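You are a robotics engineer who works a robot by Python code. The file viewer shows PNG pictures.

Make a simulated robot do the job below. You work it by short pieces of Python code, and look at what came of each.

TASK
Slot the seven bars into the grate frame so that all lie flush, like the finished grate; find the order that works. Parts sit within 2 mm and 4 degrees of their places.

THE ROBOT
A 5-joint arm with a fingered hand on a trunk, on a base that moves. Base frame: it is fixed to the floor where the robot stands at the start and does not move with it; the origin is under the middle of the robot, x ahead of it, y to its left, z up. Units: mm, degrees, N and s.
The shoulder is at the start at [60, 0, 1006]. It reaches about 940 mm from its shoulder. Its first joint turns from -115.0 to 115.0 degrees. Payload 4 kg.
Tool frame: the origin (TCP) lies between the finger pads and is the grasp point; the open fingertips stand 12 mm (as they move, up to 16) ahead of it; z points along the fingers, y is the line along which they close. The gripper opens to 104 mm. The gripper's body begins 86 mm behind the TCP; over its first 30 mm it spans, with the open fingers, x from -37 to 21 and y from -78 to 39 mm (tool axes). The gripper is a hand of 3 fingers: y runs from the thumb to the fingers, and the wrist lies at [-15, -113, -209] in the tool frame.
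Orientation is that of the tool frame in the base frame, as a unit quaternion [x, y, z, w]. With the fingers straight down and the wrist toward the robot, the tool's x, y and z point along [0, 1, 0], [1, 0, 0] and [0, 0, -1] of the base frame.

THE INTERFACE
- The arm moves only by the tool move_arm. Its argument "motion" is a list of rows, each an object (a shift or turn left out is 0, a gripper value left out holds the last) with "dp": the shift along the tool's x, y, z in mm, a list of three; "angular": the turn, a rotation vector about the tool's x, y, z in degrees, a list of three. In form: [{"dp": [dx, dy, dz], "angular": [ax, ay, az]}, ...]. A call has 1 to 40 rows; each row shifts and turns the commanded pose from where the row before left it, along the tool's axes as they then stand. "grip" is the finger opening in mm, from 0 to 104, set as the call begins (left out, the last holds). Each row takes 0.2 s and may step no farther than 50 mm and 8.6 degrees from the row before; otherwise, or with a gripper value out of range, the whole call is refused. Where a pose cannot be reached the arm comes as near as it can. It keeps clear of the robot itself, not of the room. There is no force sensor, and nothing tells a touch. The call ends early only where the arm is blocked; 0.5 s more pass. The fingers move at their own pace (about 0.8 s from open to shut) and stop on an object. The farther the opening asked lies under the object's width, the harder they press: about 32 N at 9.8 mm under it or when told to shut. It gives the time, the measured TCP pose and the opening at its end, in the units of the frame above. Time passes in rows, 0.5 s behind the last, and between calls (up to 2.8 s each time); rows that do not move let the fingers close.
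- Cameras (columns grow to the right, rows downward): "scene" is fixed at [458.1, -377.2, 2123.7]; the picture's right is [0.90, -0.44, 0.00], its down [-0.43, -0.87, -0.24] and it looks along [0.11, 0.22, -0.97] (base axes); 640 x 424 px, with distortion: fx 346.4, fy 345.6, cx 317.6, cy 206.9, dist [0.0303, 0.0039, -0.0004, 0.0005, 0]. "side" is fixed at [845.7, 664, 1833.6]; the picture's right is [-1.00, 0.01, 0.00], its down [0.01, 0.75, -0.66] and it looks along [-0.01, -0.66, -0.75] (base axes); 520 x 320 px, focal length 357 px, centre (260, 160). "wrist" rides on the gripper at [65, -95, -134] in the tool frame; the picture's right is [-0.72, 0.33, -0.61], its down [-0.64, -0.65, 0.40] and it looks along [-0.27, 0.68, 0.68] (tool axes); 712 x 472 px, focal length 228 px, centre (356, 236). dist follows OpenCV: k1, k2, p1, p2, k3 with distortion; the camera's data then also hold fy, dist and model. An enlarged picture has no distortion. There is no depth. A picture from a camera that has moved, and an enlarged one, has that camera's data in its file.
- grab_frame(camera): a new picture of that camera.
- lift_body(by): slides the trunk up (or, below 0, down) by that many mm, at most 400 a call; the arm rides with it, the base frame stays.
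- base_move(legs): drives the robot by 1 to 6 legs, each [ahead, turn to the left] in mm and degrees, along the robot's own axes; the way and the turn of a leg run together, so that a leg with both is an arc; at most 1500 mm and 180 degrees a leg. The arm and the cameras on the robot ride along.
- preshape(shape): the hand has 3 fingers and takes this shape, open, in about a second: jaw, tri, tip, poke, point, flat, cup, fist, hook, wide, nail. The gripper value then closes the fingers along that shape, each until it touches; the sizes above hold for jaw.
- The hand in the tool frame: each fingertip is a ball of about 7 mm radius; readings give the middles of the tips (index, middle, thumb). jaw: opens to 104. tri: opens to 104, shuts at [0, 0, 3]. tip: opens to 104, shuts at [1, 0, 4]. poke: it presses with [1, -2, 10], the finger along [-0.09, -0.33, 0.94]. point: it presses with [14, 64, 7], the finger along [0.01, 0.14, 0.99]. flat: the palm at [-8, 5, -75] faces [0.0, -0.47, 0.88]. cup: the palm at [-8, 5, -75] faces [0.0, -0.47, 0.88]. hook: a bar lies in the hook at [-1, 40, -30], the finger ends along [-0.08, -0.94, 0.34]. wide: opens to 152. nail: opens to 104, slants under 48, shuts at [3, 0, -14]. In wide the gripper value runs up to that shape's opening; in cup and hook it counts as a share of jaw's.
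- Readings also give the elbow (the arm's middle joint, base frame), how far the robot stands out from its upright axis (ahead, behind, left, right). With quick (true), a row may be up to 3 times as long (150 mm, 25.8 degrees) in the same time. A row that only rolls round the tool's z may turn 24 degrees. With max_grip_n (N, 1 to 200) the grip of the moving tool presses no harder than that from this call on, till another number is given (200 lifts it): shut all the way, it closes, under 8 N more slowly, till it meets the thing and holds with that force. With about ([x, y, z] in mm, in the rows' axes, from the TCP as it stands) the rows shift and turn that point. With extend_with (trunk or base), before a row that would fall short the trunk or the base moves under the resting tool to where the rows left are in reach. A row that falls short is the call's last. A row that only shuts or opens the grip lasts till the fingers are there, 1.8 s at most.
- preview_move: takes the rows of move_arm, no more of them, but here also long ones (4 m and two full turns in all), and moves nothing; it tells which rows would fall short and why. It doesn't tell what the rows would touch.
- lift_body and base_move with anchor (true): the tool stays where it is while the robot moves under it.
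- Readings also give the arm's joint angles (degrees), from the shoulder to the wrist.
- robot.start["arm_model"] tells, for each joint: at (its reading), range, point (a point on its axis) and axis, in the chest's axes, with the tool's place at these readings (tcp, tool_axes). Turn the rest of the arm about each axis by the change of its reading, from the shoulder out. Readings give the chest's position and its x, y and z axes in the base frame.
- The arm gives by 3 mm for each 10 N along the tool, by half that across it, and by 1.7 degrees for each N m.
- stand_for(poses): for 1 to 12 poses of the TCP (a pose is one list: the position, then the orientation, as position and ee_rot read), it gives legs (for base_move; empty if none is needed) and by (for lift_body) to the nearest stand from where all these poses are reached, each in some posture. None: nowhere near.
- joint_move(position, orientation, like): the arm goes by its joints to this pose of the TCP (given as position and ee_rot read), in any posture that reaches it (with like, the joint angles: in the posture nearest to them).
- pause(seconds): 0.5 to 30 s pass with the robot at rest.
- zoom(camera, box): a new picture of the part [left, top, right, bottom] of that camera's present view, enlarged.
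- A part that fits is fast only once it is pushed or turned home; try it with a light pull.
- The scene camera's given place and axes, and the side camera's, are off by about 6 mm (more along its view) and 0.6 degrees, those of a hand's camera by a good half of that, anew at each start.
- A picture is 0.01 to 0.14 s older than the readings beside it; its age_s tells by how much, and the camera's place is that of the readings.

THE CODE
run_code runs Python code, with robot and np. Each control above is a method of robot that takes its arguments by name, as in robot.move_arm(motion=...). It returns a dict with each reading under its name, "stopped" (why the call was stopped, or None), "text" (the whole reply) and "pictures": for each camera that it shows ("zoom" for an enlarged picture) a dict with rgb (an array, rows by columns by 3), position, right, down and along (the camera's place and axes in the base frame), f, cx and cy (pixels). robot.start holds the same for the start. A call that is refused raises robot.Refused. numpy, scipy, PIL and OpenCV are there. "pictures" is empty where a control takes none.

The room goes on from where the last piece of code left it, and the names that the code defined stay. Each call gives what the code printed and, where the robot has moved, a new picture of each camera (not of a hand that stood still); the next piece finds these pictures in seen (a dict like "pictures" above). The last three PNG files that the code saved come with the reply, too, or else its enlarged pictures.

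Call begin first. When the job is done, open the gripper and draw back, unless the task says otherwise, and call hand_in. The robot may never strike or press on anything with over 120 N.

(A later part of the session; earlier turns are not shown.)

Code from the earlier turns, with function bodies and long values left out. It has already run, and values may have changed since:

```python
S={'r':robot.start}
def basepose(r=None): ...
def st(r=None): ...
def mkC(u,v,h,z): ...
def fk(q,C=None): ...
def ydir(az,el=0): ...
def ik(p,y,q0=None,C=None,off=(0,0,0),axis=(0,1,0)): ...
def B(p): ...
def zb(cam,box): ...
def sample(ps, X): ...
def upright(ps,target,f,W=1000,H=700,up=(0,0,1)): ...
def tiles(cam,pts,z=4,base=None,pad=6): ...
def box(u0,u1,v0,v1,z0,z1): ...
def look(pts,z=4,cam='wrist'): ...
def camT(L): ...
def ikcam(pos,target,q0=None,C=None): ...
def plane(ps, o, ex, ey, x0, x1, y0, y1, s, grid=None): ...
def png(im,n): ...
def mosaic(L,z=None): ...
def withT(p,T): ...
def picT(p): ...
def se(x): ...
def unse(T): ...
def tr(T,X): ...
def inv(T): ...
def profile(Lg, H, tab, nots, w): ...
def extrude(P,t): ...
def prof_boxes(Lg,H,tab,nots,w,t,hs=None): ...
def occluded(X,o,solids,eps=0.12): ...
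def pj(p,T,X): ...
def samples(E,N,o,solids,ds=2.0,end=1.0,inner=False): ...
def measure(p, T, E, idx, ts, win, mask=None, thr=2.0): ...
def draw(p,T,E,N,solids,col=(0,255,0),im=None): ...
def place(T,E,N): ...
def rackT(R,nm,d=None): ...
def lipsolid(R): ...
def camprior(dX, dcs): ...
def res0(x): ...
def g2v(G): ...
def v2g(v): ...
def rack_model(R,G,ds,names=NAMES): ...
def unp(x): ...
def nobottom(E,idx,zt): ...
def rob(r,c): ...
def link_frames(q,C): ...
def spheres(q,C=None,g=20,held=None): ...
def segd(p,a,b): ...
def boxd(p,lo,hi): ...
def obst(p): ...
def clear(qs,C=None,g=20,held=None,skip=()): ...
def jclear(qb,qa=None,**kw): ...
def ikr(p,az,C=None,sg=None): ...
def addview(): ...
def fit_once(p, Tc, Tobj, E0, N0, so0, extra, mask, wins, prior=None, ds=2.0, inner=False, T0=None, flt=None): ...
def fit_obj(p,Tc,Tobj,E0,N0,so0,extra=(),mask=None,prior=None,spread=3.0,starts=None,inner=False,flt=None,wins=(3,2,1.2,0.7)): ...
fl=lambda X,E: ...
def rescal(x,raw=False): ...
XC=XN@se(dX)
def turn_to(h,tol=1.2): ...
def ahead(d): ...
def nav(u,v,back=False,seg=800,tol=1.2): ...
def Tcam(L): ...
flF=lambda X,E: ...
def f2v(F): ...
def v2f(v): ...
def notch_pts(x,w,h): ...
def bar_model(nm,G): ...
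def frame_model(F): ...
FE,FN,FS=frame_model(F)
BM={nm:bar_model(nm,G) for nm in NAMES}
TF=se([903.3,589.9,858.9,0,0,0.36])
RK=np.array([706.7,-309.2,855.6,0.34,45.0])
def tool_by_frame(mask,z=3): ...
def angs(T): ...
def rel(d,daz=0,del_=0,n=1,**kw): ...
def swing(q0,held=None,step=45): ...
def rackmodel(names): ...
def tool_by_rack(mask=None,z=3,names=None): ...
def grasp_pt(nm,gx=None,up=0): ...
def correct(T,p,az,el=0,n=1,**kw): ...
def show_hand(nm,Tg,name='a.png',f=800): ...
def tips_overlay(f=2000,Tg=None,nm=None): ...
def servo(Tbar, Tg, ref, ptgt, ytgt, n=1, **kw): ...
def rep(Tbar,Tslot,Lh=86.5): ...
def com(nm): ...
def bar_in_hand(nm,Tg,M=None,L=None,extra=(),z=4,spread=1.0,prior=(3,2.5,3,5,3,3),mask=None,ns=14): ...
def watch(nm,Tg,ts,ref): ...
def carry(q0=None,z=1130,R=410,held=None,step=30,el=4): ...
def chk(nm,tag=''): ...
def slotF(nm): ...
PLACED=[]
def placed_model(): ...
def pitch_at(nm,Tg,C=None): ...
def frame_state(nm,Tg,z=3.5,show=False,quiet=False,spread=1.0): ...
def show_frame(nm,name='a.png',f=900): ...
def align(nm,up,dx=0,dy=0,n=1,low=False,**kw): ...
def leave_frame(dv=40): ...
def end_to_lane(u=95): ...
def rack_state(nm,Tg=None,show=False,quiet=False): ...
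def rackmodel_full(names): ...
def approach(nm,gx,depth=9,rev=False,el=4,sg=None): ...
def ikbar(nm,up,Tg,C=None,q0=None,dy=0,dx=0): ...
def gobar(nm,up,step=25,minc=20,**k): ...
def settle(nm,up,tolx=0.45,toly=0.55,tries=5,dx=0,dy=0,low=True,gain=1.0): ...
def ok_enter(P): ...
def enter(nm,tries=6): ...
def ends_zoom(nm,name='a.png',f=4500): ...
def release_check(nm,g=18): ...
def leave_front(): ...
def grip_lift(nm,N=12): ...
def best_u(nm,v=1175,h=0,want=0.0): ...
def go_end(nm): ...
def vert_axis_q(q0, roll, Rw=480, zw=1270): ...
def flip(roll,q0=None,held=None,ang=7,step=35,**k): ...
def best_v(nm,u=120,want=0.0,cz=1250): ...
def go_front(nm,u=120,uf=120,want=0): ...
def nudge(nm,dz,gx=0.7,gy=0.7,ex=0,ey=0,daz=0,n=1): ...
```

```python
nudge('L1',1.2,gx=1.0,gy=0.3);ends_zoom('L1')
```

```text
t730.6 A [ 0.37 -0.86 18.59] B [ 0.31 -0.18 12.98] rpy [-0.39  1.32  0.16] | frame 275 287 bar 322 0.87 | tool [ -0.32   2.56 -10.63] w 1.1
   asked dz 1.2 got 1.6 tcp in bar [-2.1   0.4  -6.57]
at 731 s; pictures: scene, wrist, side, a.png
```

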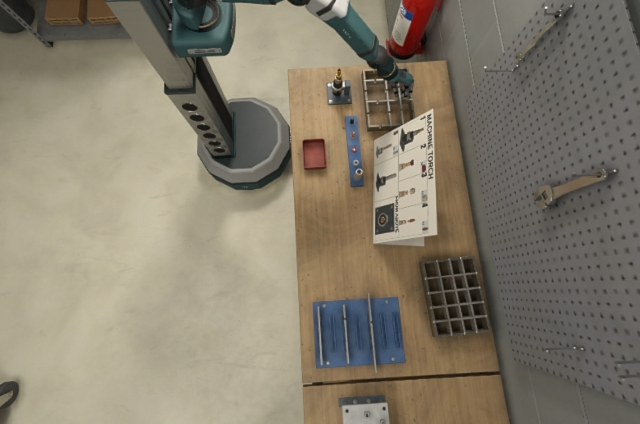

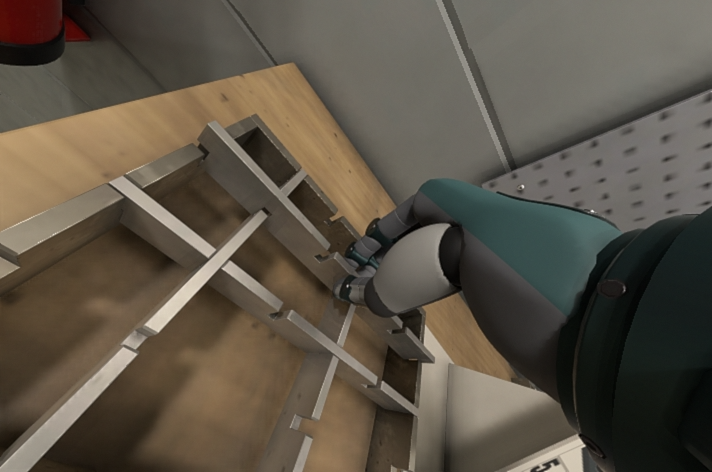

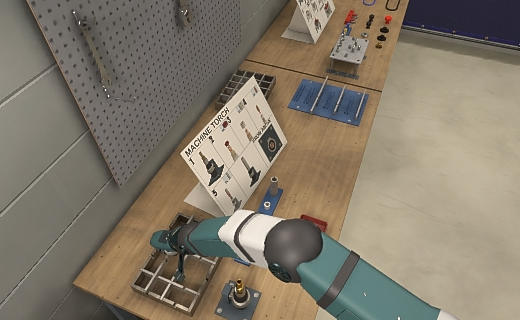

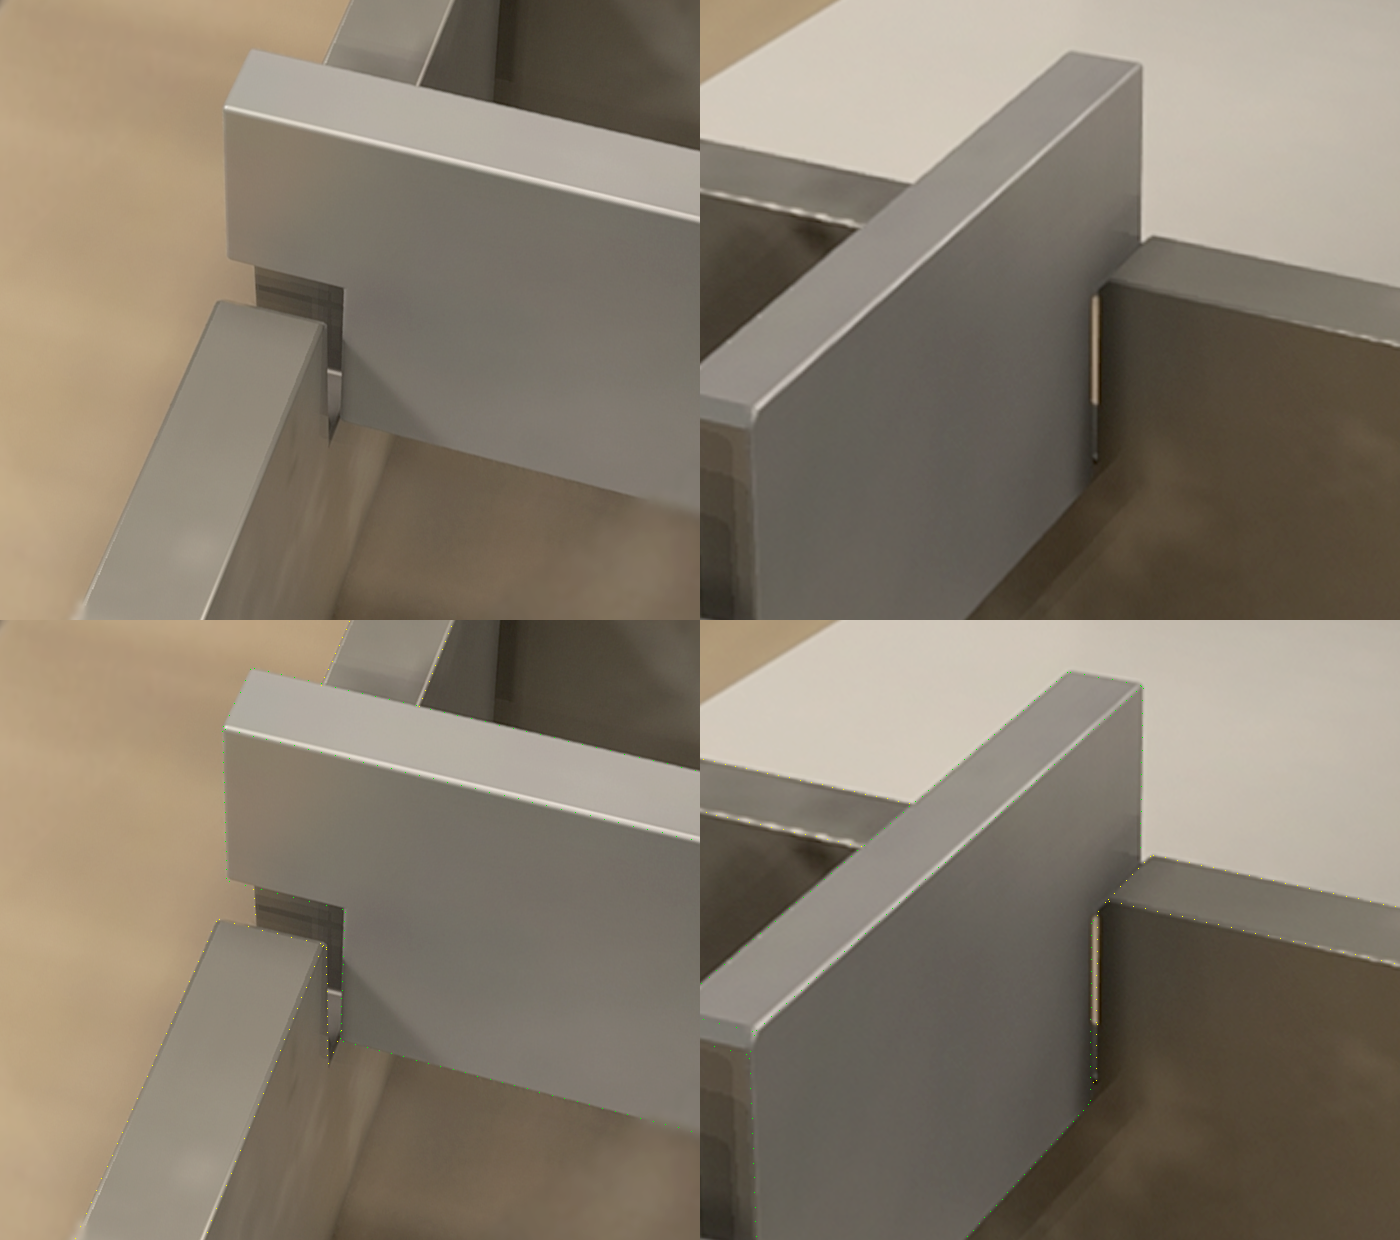

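```python
nudge('L1',-4,gx=0.5,gy=0.5)
if S['P'][:,2].max()<13.5: nudge('L1',-5,gx=0.2,gy=0.2,n=2)
show_frame('L1',f=800)
```

```text
t731.3 A [-0.25 -0.82 14.83] B [-0.31  0.1   9.77] rpy [-0.87  1.19  0.23] | frame 269 283 bar 321 0.88 | tool [ -0.29   2.57 -10.57] w 1.1
   asked dz -4 got -3.4 tcp in bar [-2.21  0.35 -6.53]
at 731 s; pictures: scene, wrist, side, a.png
```

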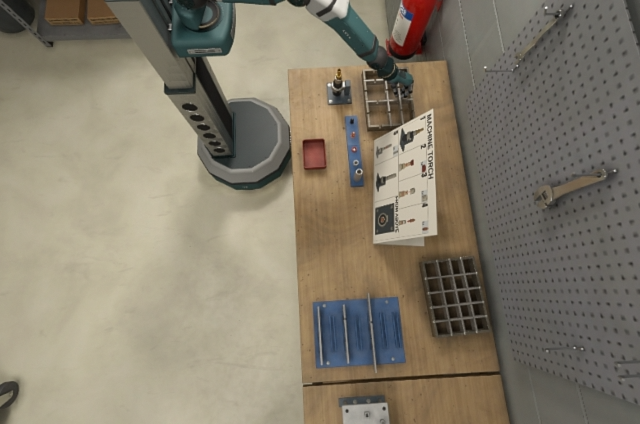

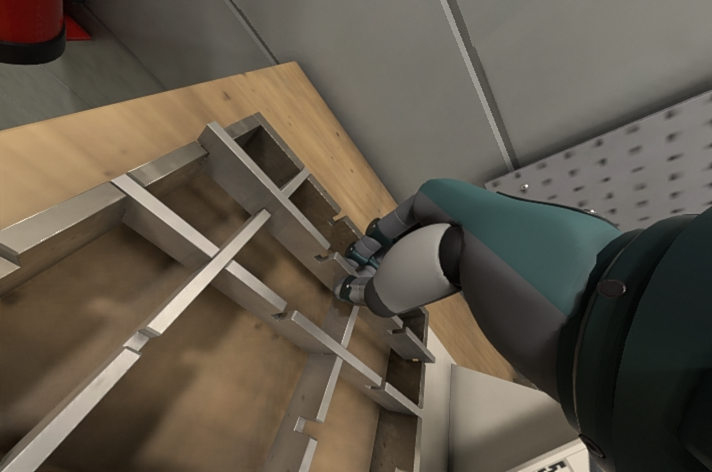

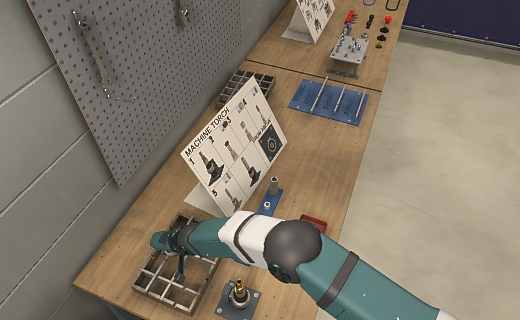

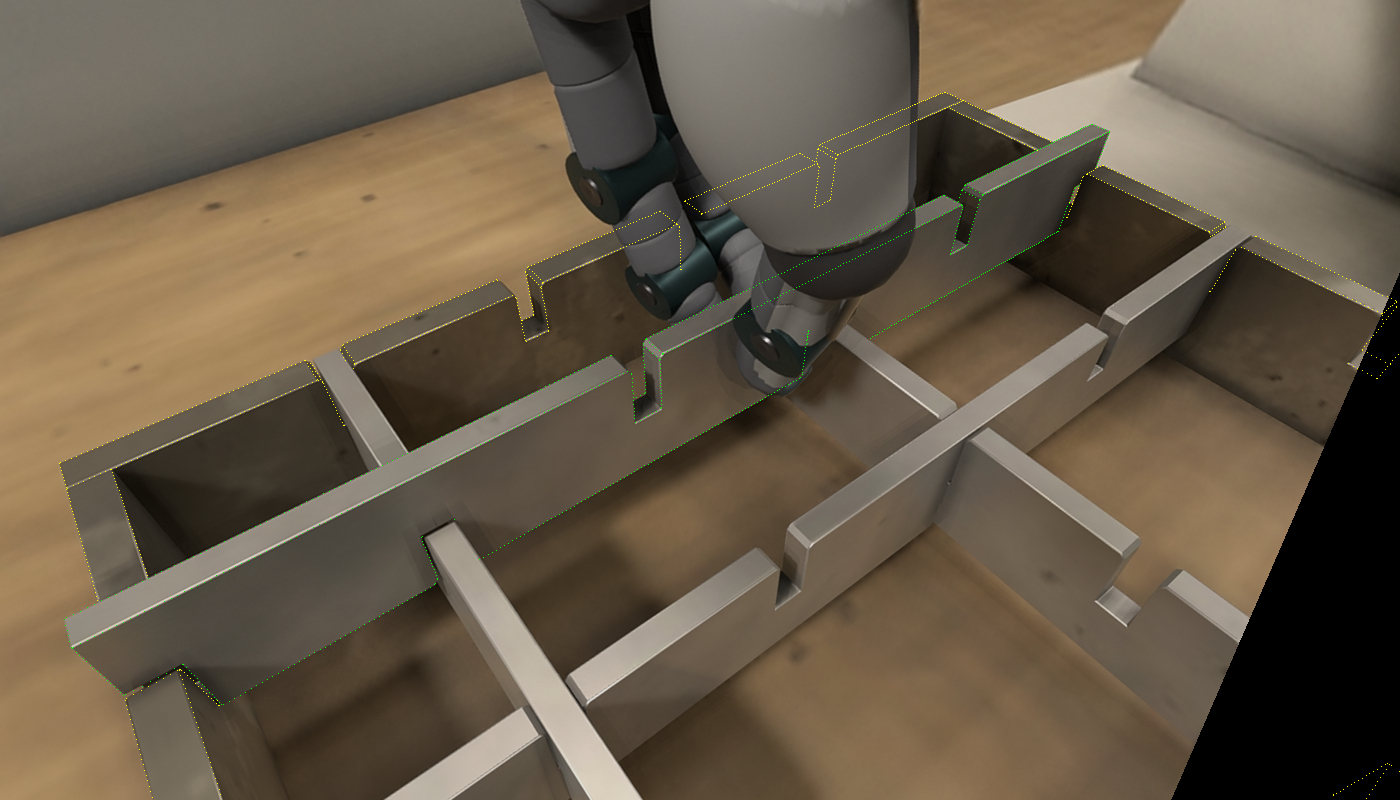

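```python
nudge('L1',-2,gx=0.3,gy=0.0,ey=0.4)
if S['P'][:,2].max()<13.5: nudge('L1',-5,gx=0.2,gy=0.2,n=2)
show_frame('L1',f=800)
```

```text
t731.8 A [-0.28 -0.35 15.34] B [-0.4   0.02  7.64] rpy [-0.97  1.82  0.1 ] | frame 272 286 bar 322 0.88 | tool [ -0.28   2.58 -10.59] w 1.1
   asked dz -2 got -0.9 tcp in bar [-2.33  0.4  -6.6 ]
at 732 s; pictures: scene, wrist, side, a.png
```

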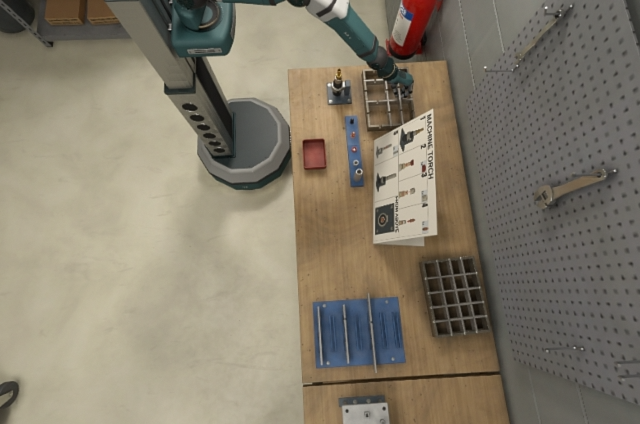

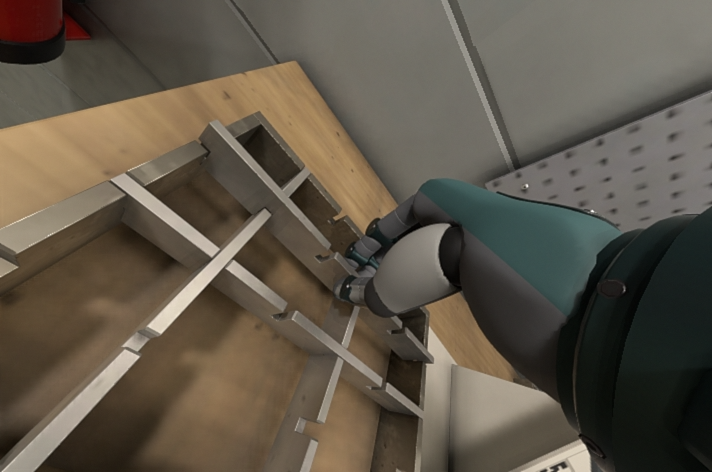

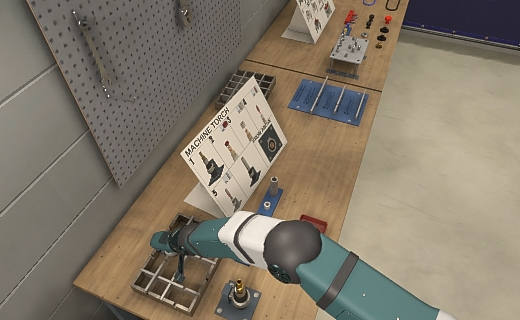

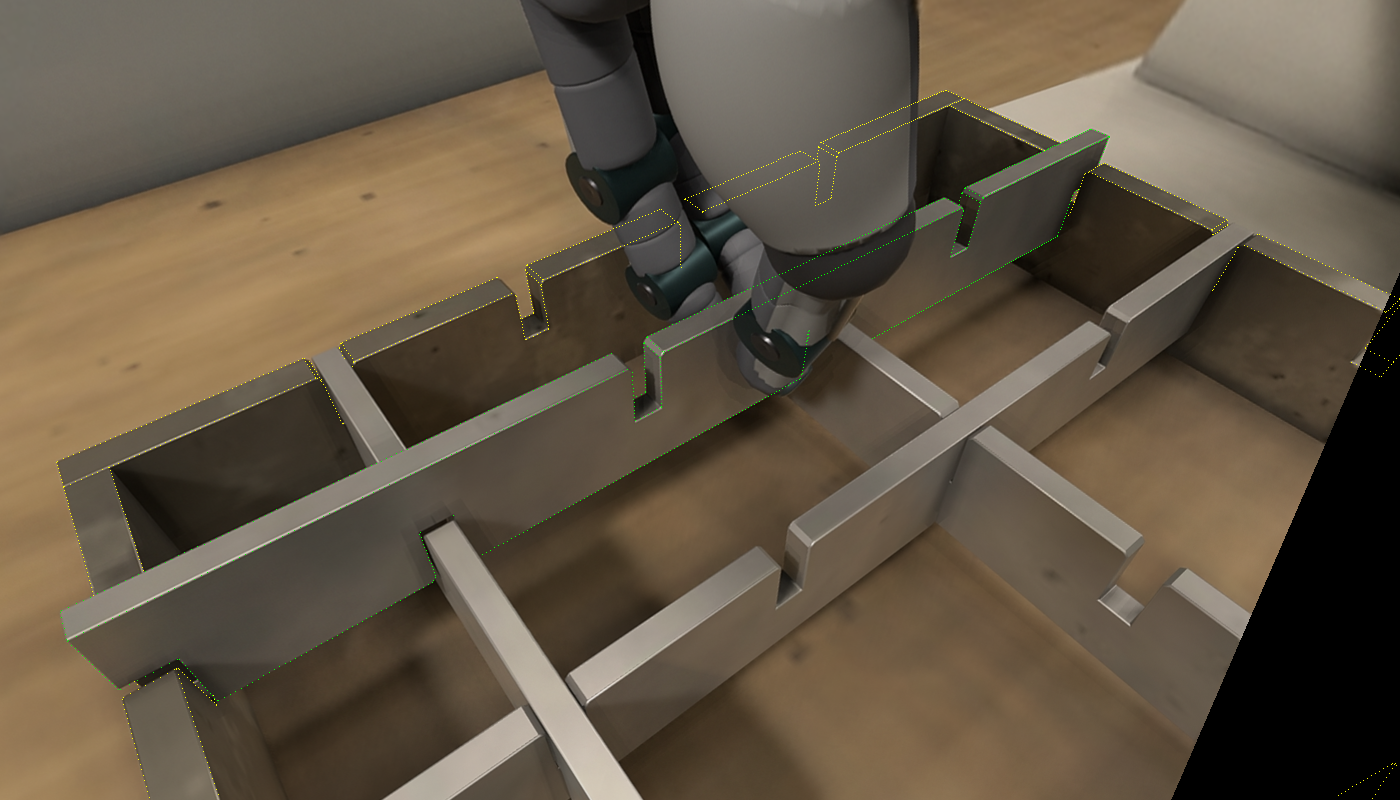

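```python
def spot_zoom(nm,x,name='a.png',k=26,zc=-4):
    Tt,Tg=S['Tt'],S['Tg'];c=tr(TF@slotF(nm),[[x,0,zc]])[0];L=look(c+box(-4,4,-4,4,-4,4),6);M=mosaic(L)
    d=np.linalg.norm((Tt@XC)[:3,3]-c);u=upright([withT(M,Tt@XC)],c,d*k,900,800);u['rgb']=np.clip(255*(u['rgb']/255.)**0.6,0,255).astype(np.uint8);png(u['rgb'],name)
def placed_pose(n2,held=None):
    Tt=S['Tt'];E,N,so=placed_model();ex=[(inv(Tt)@TF@a,b) for a,b in FS]+[(inv(Tt)@TF@slotF(n),BM[n][2]) for n in PLACED if n!=n2]+([(S['Tg'],BM[held][2])] if held else [])
    Tg,inf=bar_in_hand(n2,inv(Tt)@TF@slotF(n2),S['M'],S['L'],extra=ex,ns=3,spread=0.3,prior=(.6,.4,.4,1.5,.2,.2))
    D=unse(inv(TF@slotF(n2))@Tt@Tg);print(n2,D,inf[:3]);return D
spot_zoom('L1',-78,zc=-2)
for n2 in PLACED: placed_pose(n2,'L1')
```

```text
S3 [-0.12 -0.02 -0.06 -0.05 -0.01 -0.01] (128, np.float64(0.6), 0.041)
L2 [ 0.16 -0.27 -0.16  0.17 -0.   -0.02] (457, np.float64(0.93), 0.025)
S1 [-0.33  0.01 -0.09  0.1   0.02 -0.08] (248, np.float64(0.81), 0.018)
at 732 s; pictures: a.png
```

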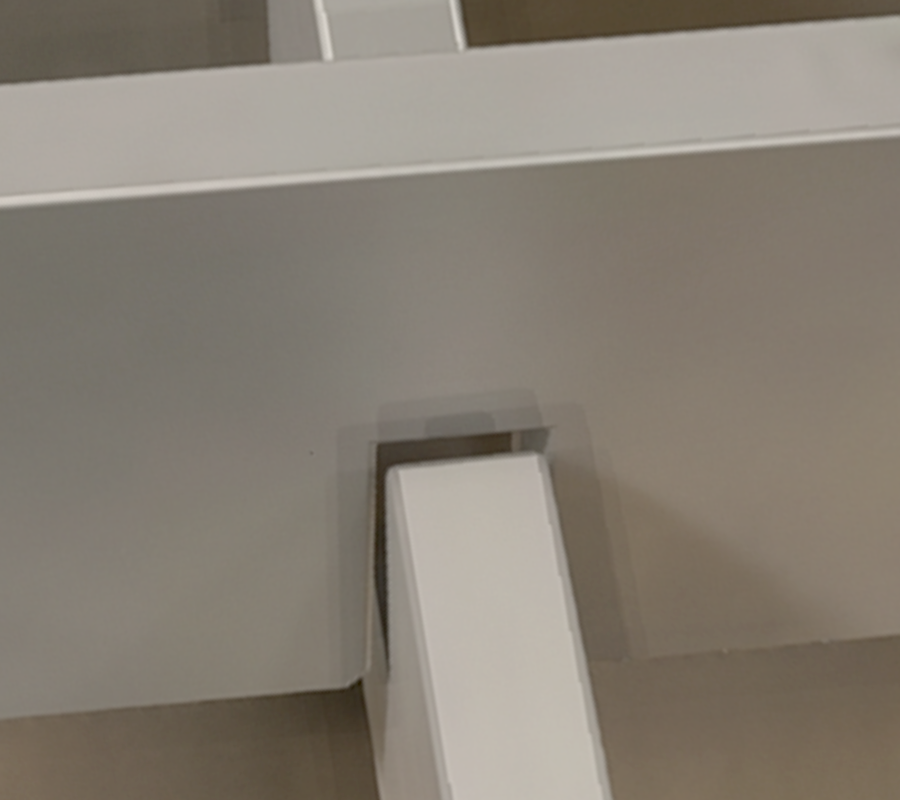

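```python
for i in range(3):
    nudge('L1',0,gx=0,gy=0,ex=0.6)
    if S['P'][:,2].max()<13.8 or S['P'][:,0].mean()>0.1: break
show_frame('L1',f=800)
```

```text
t732.2 A [-0.28 -0.35 15.33] B [-0.4   0.01  7.65] rpy [-0.97  1.81  0.1 ] | frame 272 288 bar 319 0.87 | tool [ -0.28   2.59 -10.59] w 1.1
   asked dz 0 got 0.0 tcp in bar [-2.31  0.41 -6.58]
t732.6 A [-0.17 -0.21 15.4 ] B [-0.29  0.07  7.55] rpy [-0.81  1.85  0.08] | frame 272 287 bar 326 0.89 | tool [ -0.28   2.56 -10.62] w 1.1
   asked dz 0 got 0.0 tcp in bar [-2.07  0.44 -6.51]
t733.2 A [ 0.   -1.26 15.06] B [-0.08  0.05  8.73] rpy [-0.78  1.49  0.32] | frame 270 283 bar 316 0.87 | tool [ -0.28   2.54 -10.65] w 1.1
   asked dz 0 got 0.5 tcp in bar [-2.02  0.39 -6.43]
at 733 s; pictures: scene, wrist, side, a.png
```

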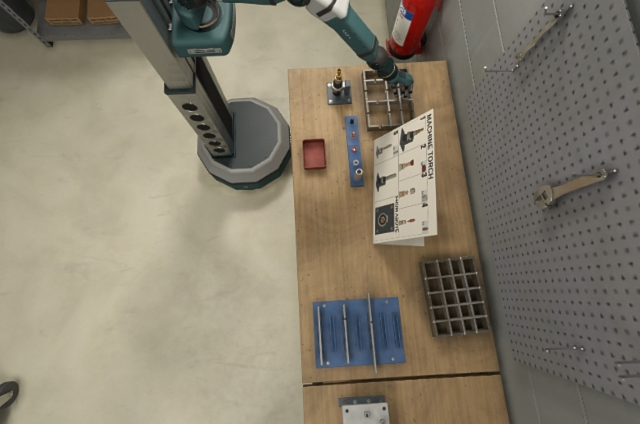

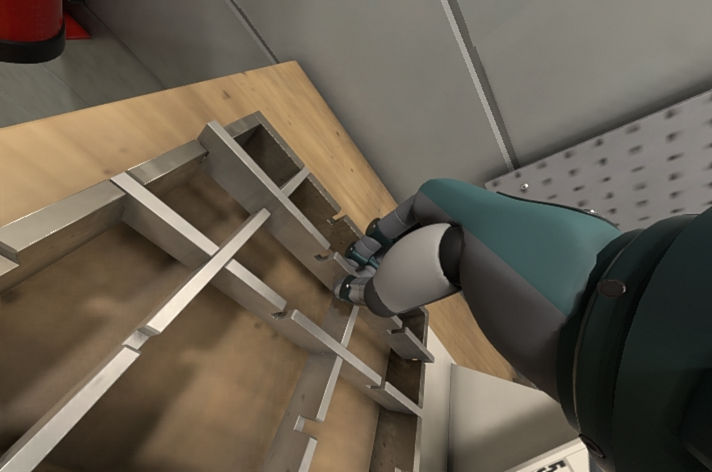

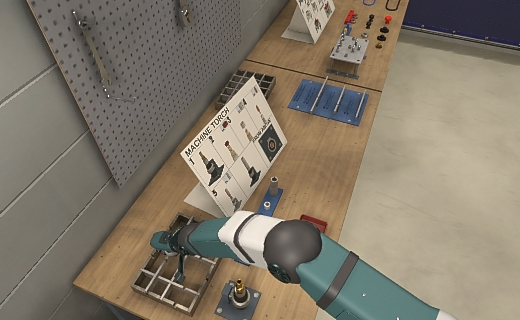

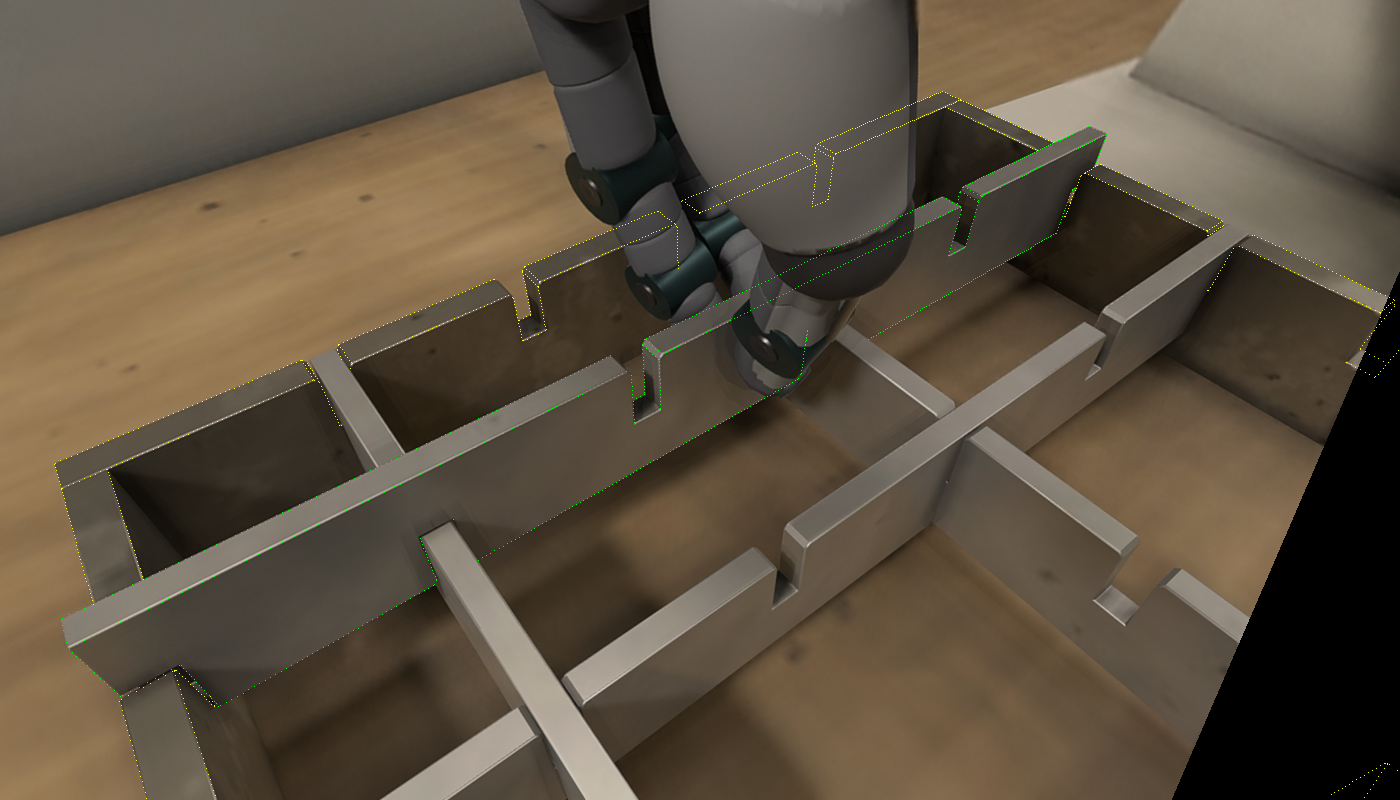

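```python
nudge('L1',-0.3,gx=0,gy=0,ey=0.4)
if abs(S['P'][0,1])<0.8: nudge('L1',-3.5,gx=0,gy=0.3)
show_frame('L1',f=800)
```

```text
t733.6 A [ 0.09 -0.41 14.8 ] B [ 0.02 -0.32  8.69] rpy [-0.57  1.44  0.03] | frame 273 288 bar 318 0.87 | tool [ -0.29   2.54 -10.65] w 1.3
   asked dz -0.3 got -0.2 tcp in bar [-2.    0.46 -6.46]
t734.1 A [ 0.09 -0.03 12.29] B [0.06 0.53 8.34] rpy [0.32 0.93 0.13] | frame 278 291 bar 309 0.86 | tool [ -0.23   2.71 -10.73] w 1.8
   asked dz -3.5 got -1.5 tcp in bar [-1.93  0.78 -6.55]
at 734 s; pictures: scene, wrist, side, a.png
```

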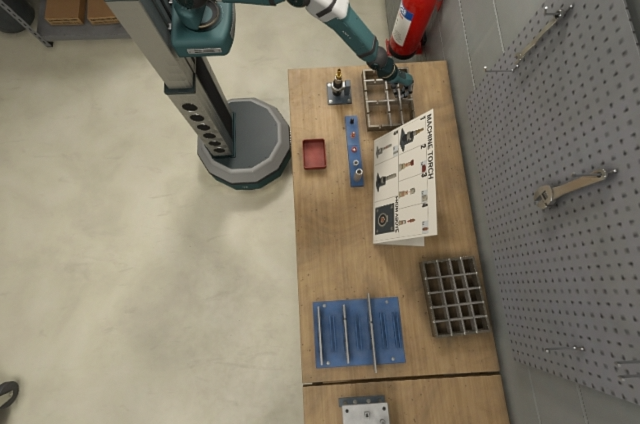

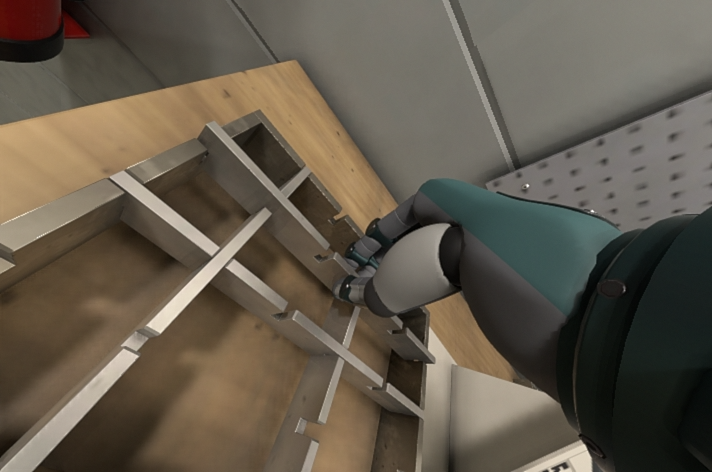

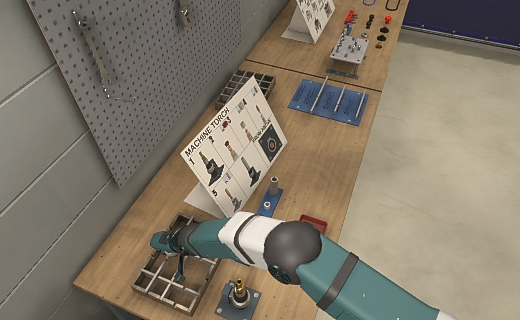

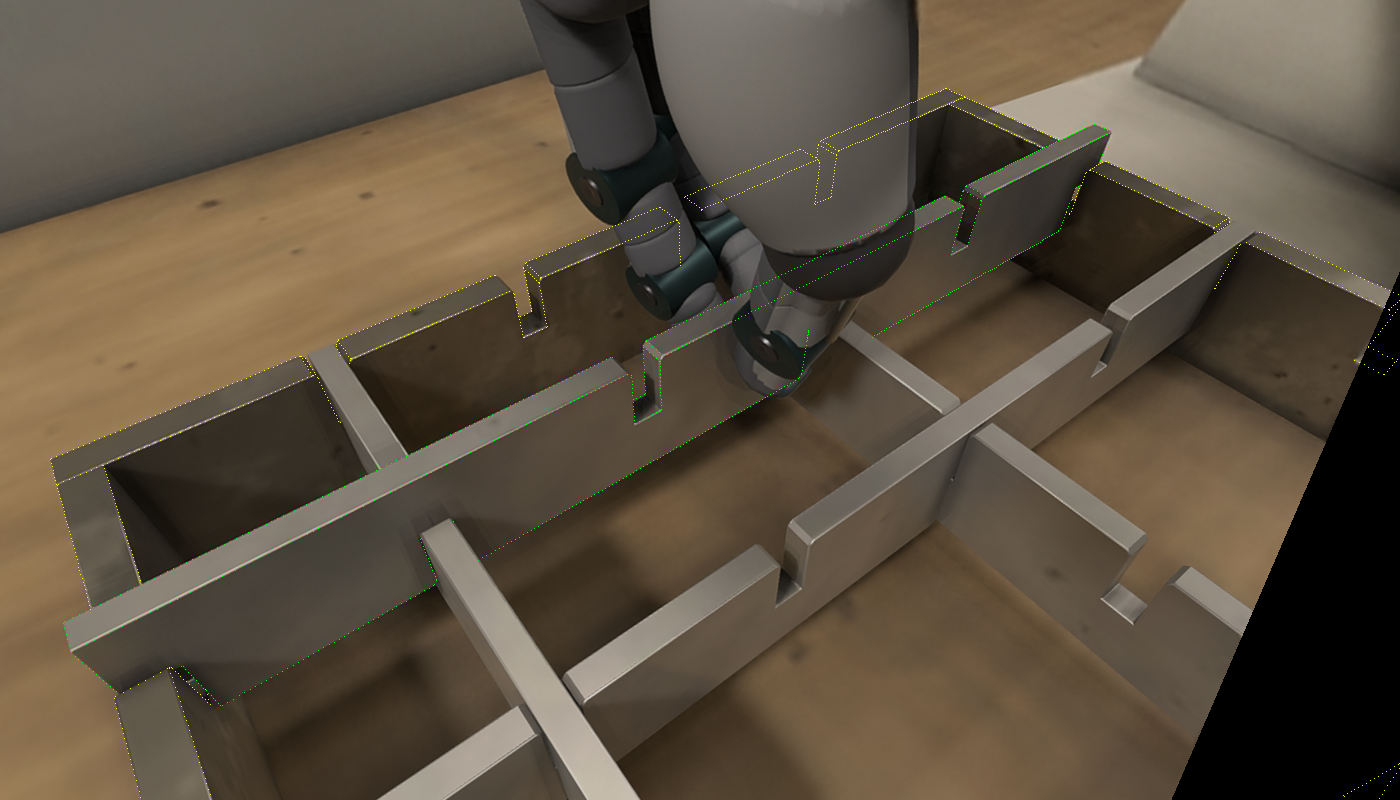

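```python
rel([0,0,2]); release_check('L1')
```

```text
t736.5 A [ 0.4   0.13 -0.08] B [ 0.4   0.32 -0.18] rpy [0.22 0.02 0.04] | frame 293 328 bar 411 0.9 | tool [ -0.41   2.61 -10.75] w 17.8
at 737 s; pictures: scene, wrist, side, 1991_zoom.png, 1992_zoom.png, 1993_zoom.png
```

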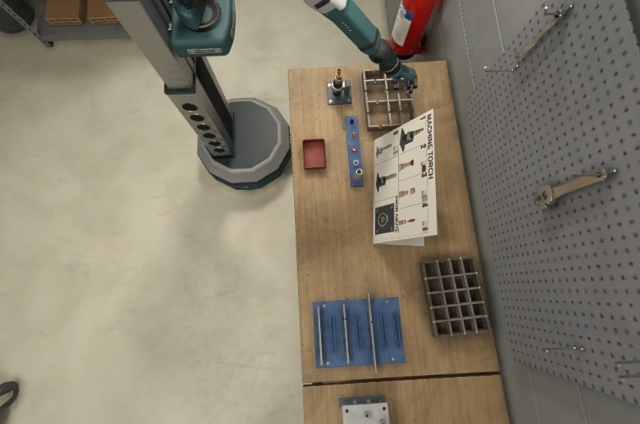

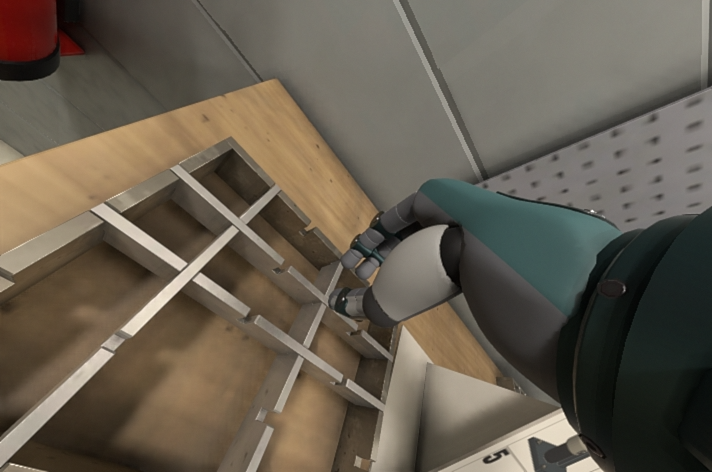

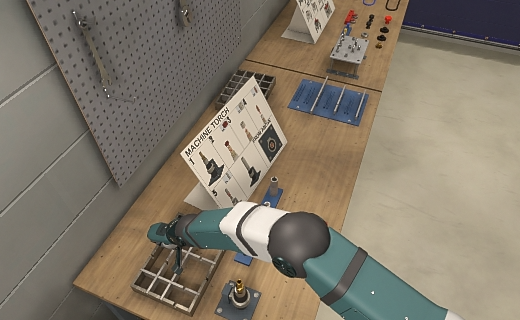

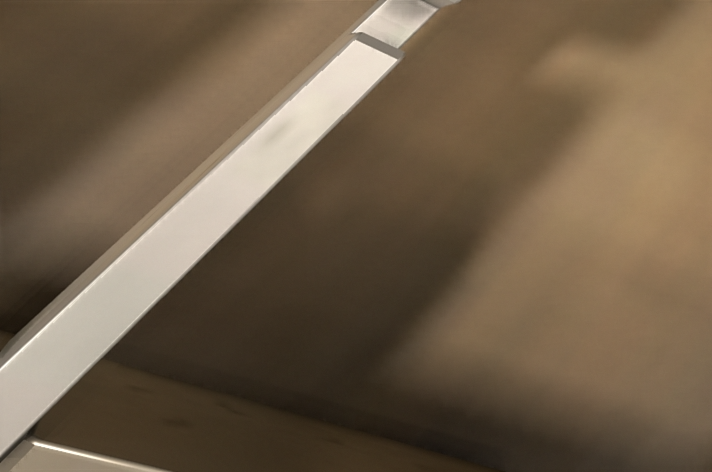

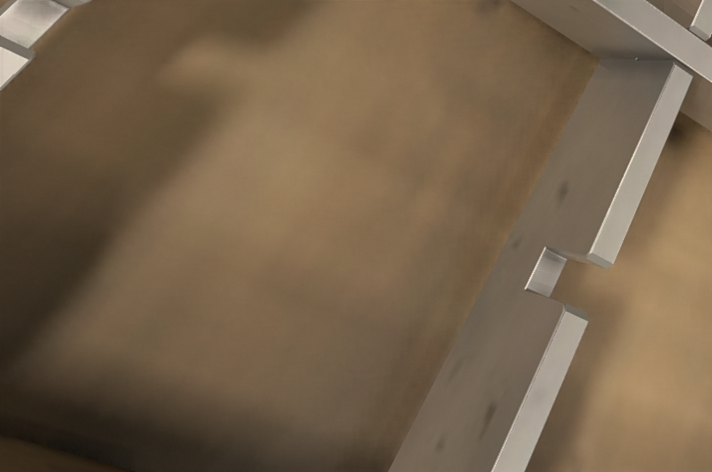

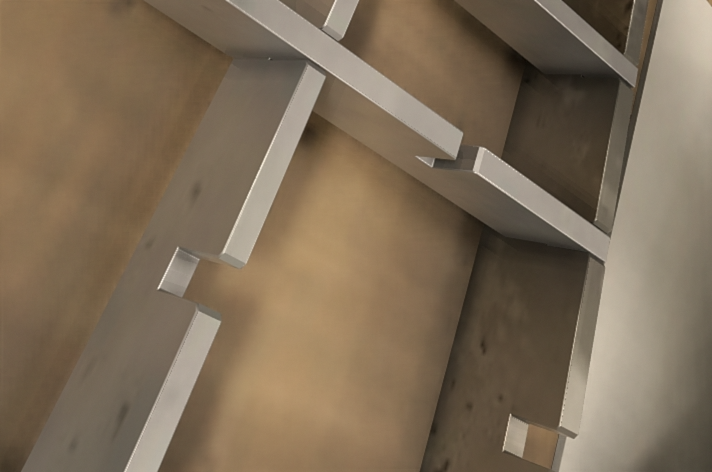

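```python
PLACED.append('L1')
st()
```

```text
t 736.5 stop None tcp [945.04 586.04 902.5 ] yaz -0.37 yel 2.56 xel -10.73 grip 17.8 base [178.55 752.05   0.15] cz 1249.1 q [13.7, 68.6, 68.2, 2.5, -16.5]
at 737 s; pictures: none, as the robot has not moved
```

```python
leave_front(); ahead(115-basepose()[0]); st()
for nm in ['S2','S0']:
  Ts=rackT(RK,nm);p=tr(Ts,[[-0.8,0,-8.3]])[0];print(nm,Ts[:3,0],p)
  for u in [70,110]:
    for v in [-370,-385,-400,-420]:
        C=mkC(u,v,0,1250)
        q,e=ik(p,ydir(RK[3]+180,4),[0,50,70,90,-160],C);T=fk(q,C);Tg=inv(T)@Ts
        q2,e2=ik(p+[0,0,90],ydir(RK[3]+180,4),q,C)
        print(u,v,q,round(e,2),angs(T),'| up',q2,round(e2,2),'best u',round(best_u.__globals__['np'].polyval([0],0)))
```

```text
t 742.8 stop None tcp [ 586.79  757.71 1124.9 ] yaz 13.36 yel 4.04 xel -11.04 grip 17.8 base [116.89 750.65   0.28] cz 1249.3 q [-0.1, 0.4, 143.4, -6.0, -16.4]
S2 [ 0.01 -1.    0.  ] [ 661.7  -308.67  847.3 ]
70 -370 [  -8.87   99.8    14.34  107.38 -169.32] 0.0 [-179.66    4.      7.05] | up [  -8.87   79.1    40.55  101.87 -169.32] 0.0 best u 0
70 -385 [ -10.55  100.82   12.29  108.33 -167.3 ] 2.63 [-179.58    3.7     8.35] | up [ -10.58   80.38   38.14  103.24 -167.17] 0.0 best u 0
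70 -400 [ -12.2   100.78   12.29  108.25 -165.36] 5.79 [-179.46    3.34    9.6 ] | up [ -12.26   82.04   34.98  105.02 -165.04] 0.0 best u 0
70 -420 [ -14.35  100.7    12.29  108.12 -162.89] 10.63 [-179.25    2.79   11.15] | up [ -14.48   85.19   28.94  108.34 -162.23] 0.0 best u 0
110 -370 [  -9.64   82.64   49.92   89.06 -168.35] 0.0 [-179.66    4.      7.7 ] | up [  -9.64   69.78   59.99   91.85 -168.34] 0.0 best u 0
110 -385 [ -11.49   83.69   47.89   90.33 -166.01] 0.0 [-179.66    4.      9.28] | up [ -11.49   70.65   58.4    92.85 -166.01] 0.0 best u 0
110 -400 [ -13.32   84.98   45.36   91.89 -163.71] 0.0 [-179.66    4.     10.86] | up [ -13.32   71.69   56.48   94.06 -163.71] 0.0 best u 0
110 -420 [ -15.7    87.2    41.03   94.53 -160.67] 0.0 [-179.66    4.     12.98] | up [ -15.71   73.38   53.33   96.04 -160.67] 0.0 best u 0
S0 [ 0.01 -1.    0.  ] [ 571.7 -309.2  847.3]
70 -370 [ -10.75   74.43   68.82   78.54 -166.95] 0.0 [-179.66    4.      8.64] | up [ -10.75   62.12   76.69   82.96 -166.95] 0.0 best u 0
70 -385 [ -12.81   75.24   67.24   79.65 -164.34] 0.0 [-179.66    4.     10.42] | up [ -12.81   62.9    75.31   83.92 -164.34] 0.0 best u 0
70 -400 [ -14.84   76.21   65.35   80.99 -161.77] 0.0 [-179.66    4.     12.21] | up [ -14.84   63.82   73.66   85.07 -161.77] 0.0 best u 0
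70 -420 [ -17.48   77.78   62.28   83.14 -158.39] 0.0 [-179.66    4.     14.59] | up [ -17.48   65.28   71.02   86.9  -158.39] 0.0 best u 0
110 -370 [ -11.92   69.91   80.23   71.83 -165.48] 0.0 [-179.66    4.      9.64] | up [ -11.92   57.42   87.49   77.06 -165.48] 0.0 best u 0
110 -385 [ -14.18   70.7    78.7    73.   -162.6 ] 0.0 [-179.66    4.     11.62] | up [ -14.19   58.22   86.11   78.08 -162.6 ] 0.0 best u 0
110 -400 [ -16.41   71.64   76.88   74.4  -159.77] 0.0 [-179.66    4.     13.61] | up [ -16.41   59.15   84.47   79.3  -159.77] 0.0 best u 0
110 -420 [ -19.29   73.12   73.98   76.63 -156.07] 0.0 [-179.66    4.     16.27] | up [ -19.29   60.62   81.87   81.23 -156.07] 0.0 best u 0
at 743 s; pictures: scene, wrist, side
```

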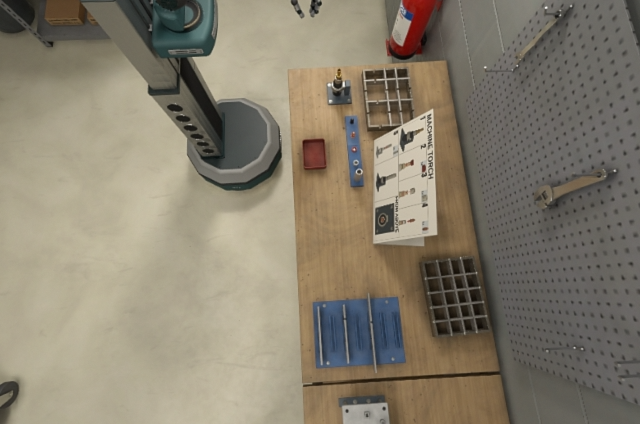

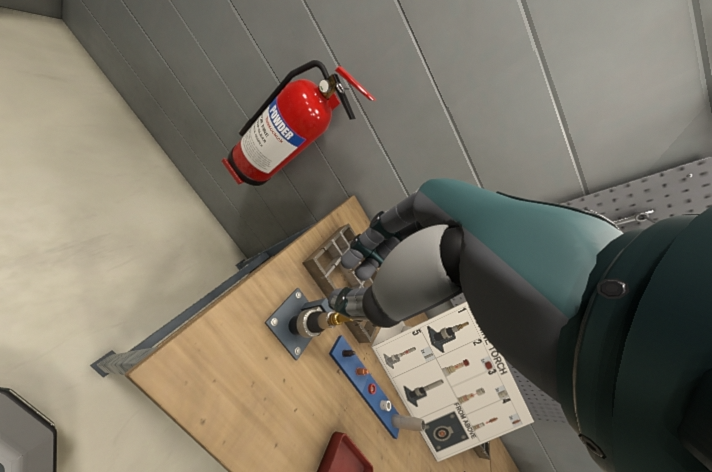

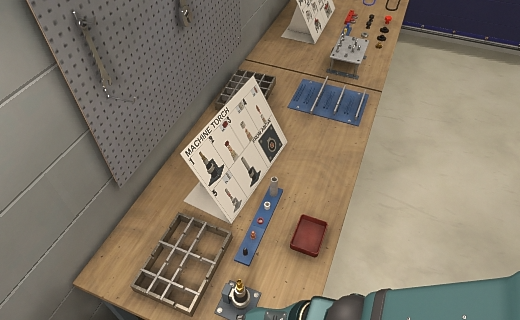

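```python
Tg_keep=S['Tg']
nm='S2';Ts=rackT(RK,nm);p=tr(Ts,[[-0.8,0,-8.3]])[0]
for v in [-355,-365,-380]:
    C=mkC(110,v,0,1250);q,e=ik(p,ydir(RK[3]+180,4),[0,50,70,90,-160],C);T=fk(q,C);S['Tg']=inv(T)@Ts;print(v,q,angs(T),best_u(nm))
S['Tg']=Tg_keep
turn_to(-90,2);nav(110,-300,seg=1100,tol=1.5);st()
```

```text
-355 [  -7.77   81.81   51.52   88.06 -170.7 ] [-179.66    4.      6.13] 732.8527047518832
-365 [  -9.02   82.34   50.49   88.7  -169.13] [-179.66    4.      7.18] 717.2972935557302
-380 [ -10.88   83.31   48.61   89.88 -166.79] [-179.66    4.      8.75] 693.9081239013556
  at [ 112.86 -314.5   -89.91]
t 753.1 stop None tcp [ 119.66 -785.05 1124.2 ] yaz -76.77 yel 3.94 xel -10.93 grip 17.8 base [ 112.86 -314.5   -89.91] cz 1249.2 q [-0.1, 0.5, 143.3, -6.1, -16.4]
at 753 s; pictures: scene, wrist, side
```

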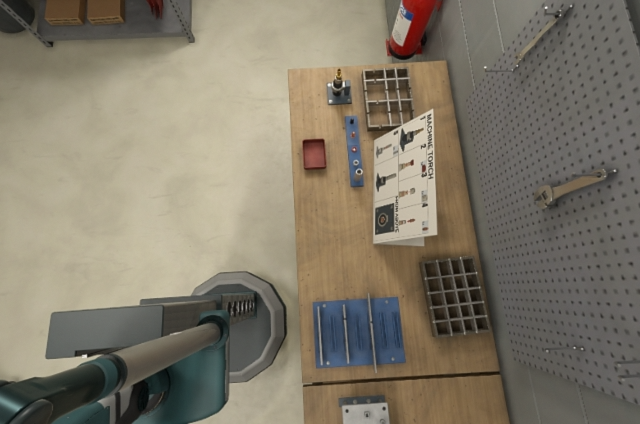

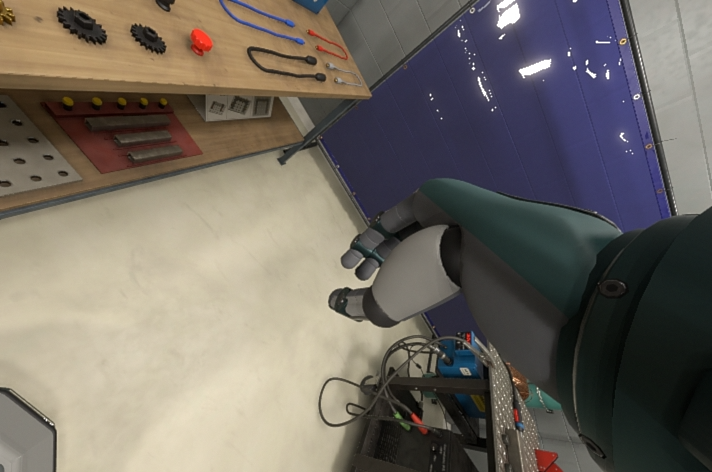

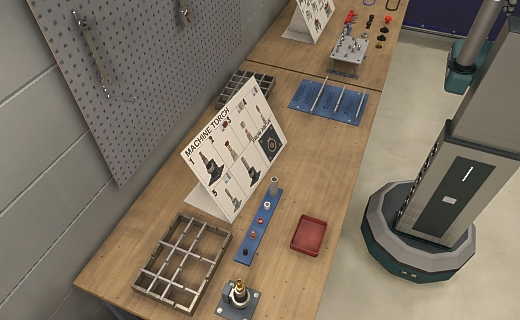

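```python
ahead(361+basepose()[1]);turn_to(0,2.5);st()
nm='S2';Ts=rackT(RK,nm);p=tr(Ts,[[-0.8,0,-8.3]])[0]
q,e=ik(p,ydir(RK[3]+180,4),[0,50,70,90,-160]);print(q,e,angs(fk(q)),clear([q]))
```

```text
t 758.4 stop None tcp [ 582.69 -362.33 1123.1 ] yaz 12.29 yel 4.06 xel -10.93 grip 17.8 base [ 113.48 -359.98   -0.96] cz 1249.8 q [-0.1, 0.6, 143.4, -6.2, -16.4]
[  -9.56   81.39   52.52   87.58 -169.66] 2.793516962774105e-12 [-179.66    4.      6.83] {'bench': (9, 'hand1'), 'next': (120, 'hand12'), 'grate': (173, 'fore'), 'sign': (221, 'fore')}
at 758 s; pictures: scene, wrist, side
```

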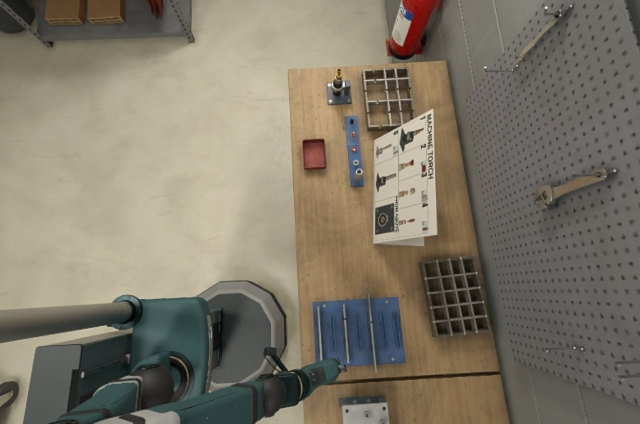

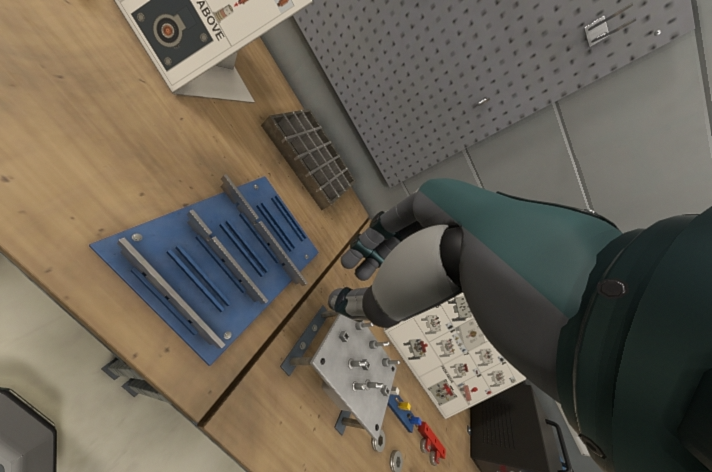

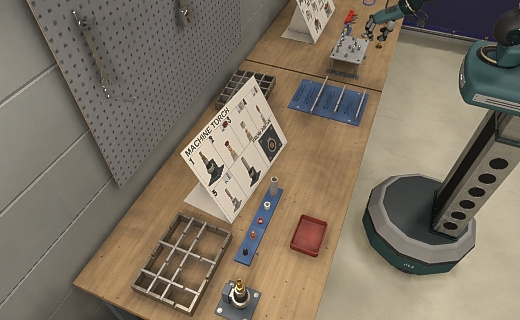

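```python
flip(-165,q0=-9.5);st()
approach('S2',-0.8,8.3,rev=True,sg=-1);st()
```

```text
[ -9.5   33.49 105.33  41.19 -16.4 ] {'bench': (186, 'hand3'), 'next': (199, 'hand1'), 'grate': (306, 'hand4'), 'sign': (313, 'hand4')}
[  -9.5    33.49  105.33   41.17 -165.  ] {'next': (178, 'hand2'), 'bench': (185, 'hand3'), 'grate': (291, 'hand2'), 'sign': (312, 'hand4')}
t 765.0 stop None tcp [ 681.74 -311.59 1032.8 ] yaz 173.56 yel -37.09 xel 0.05 grip 17.8 base [ 113.65 -360.12   -1.04] cz 1249.8 q [-9.5, 33.4, 105.5, 41.0, -165.0]
[  -9.65   68.68   62.16   90.64 -169.63] 1.0709666357641345e-12 [-179.66    4.      6.84] {'bench': (99, 'hand1'), 'next': (166, 'hand12'), 'sign': (238, 'fore'), 'grate': (238, 'hand12')}
t767.5 tcp in bar [-0.93 -1.09 28.74] [-179.74    4.2     6.92] | A [ 0.04 -0.23 -0.17] B [ 0.03 -0.07  0.08] rpy [-0.08 -0.08  0.05] | rack 306 318 bar 178 0.83 w 19.1
t768.4 tcp in bar [-1.15  1.47 -6.16] [-179.81    3.58    6.89] | A [ 0.22 -0.02 -0.06] B [ 0.22 -0.63 -0.59] rpy [ 0.05  0.18 -0.2 ] | rack 284 296 bar 162 0.86 w 19.1
t769.1 tcp in bar [-1.31  0.29 -7.52] [-179.44    4.05    6.66] | A [ 0.11 -0.17 -0.21] B [ 0.11 -0.31 -0.23] rpy [-0.03  0.01 -0.05] | rack 279 291 bar 164 0.86 w 19.1
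err [0.06 0.4  0.56]
t 769.1 stop None tcp [ 662.72 -308.48  848.1 ] yaz -179.39 yel 4.12 xel 6.75 grip 19.1 base [ 113.64 -360.88   -1.04] cz 1249.0 q [-9.7, 81.4, 52.2, 88.0, -169.9]
at 769 s; pictures: scene, wrist, side, a.png
```

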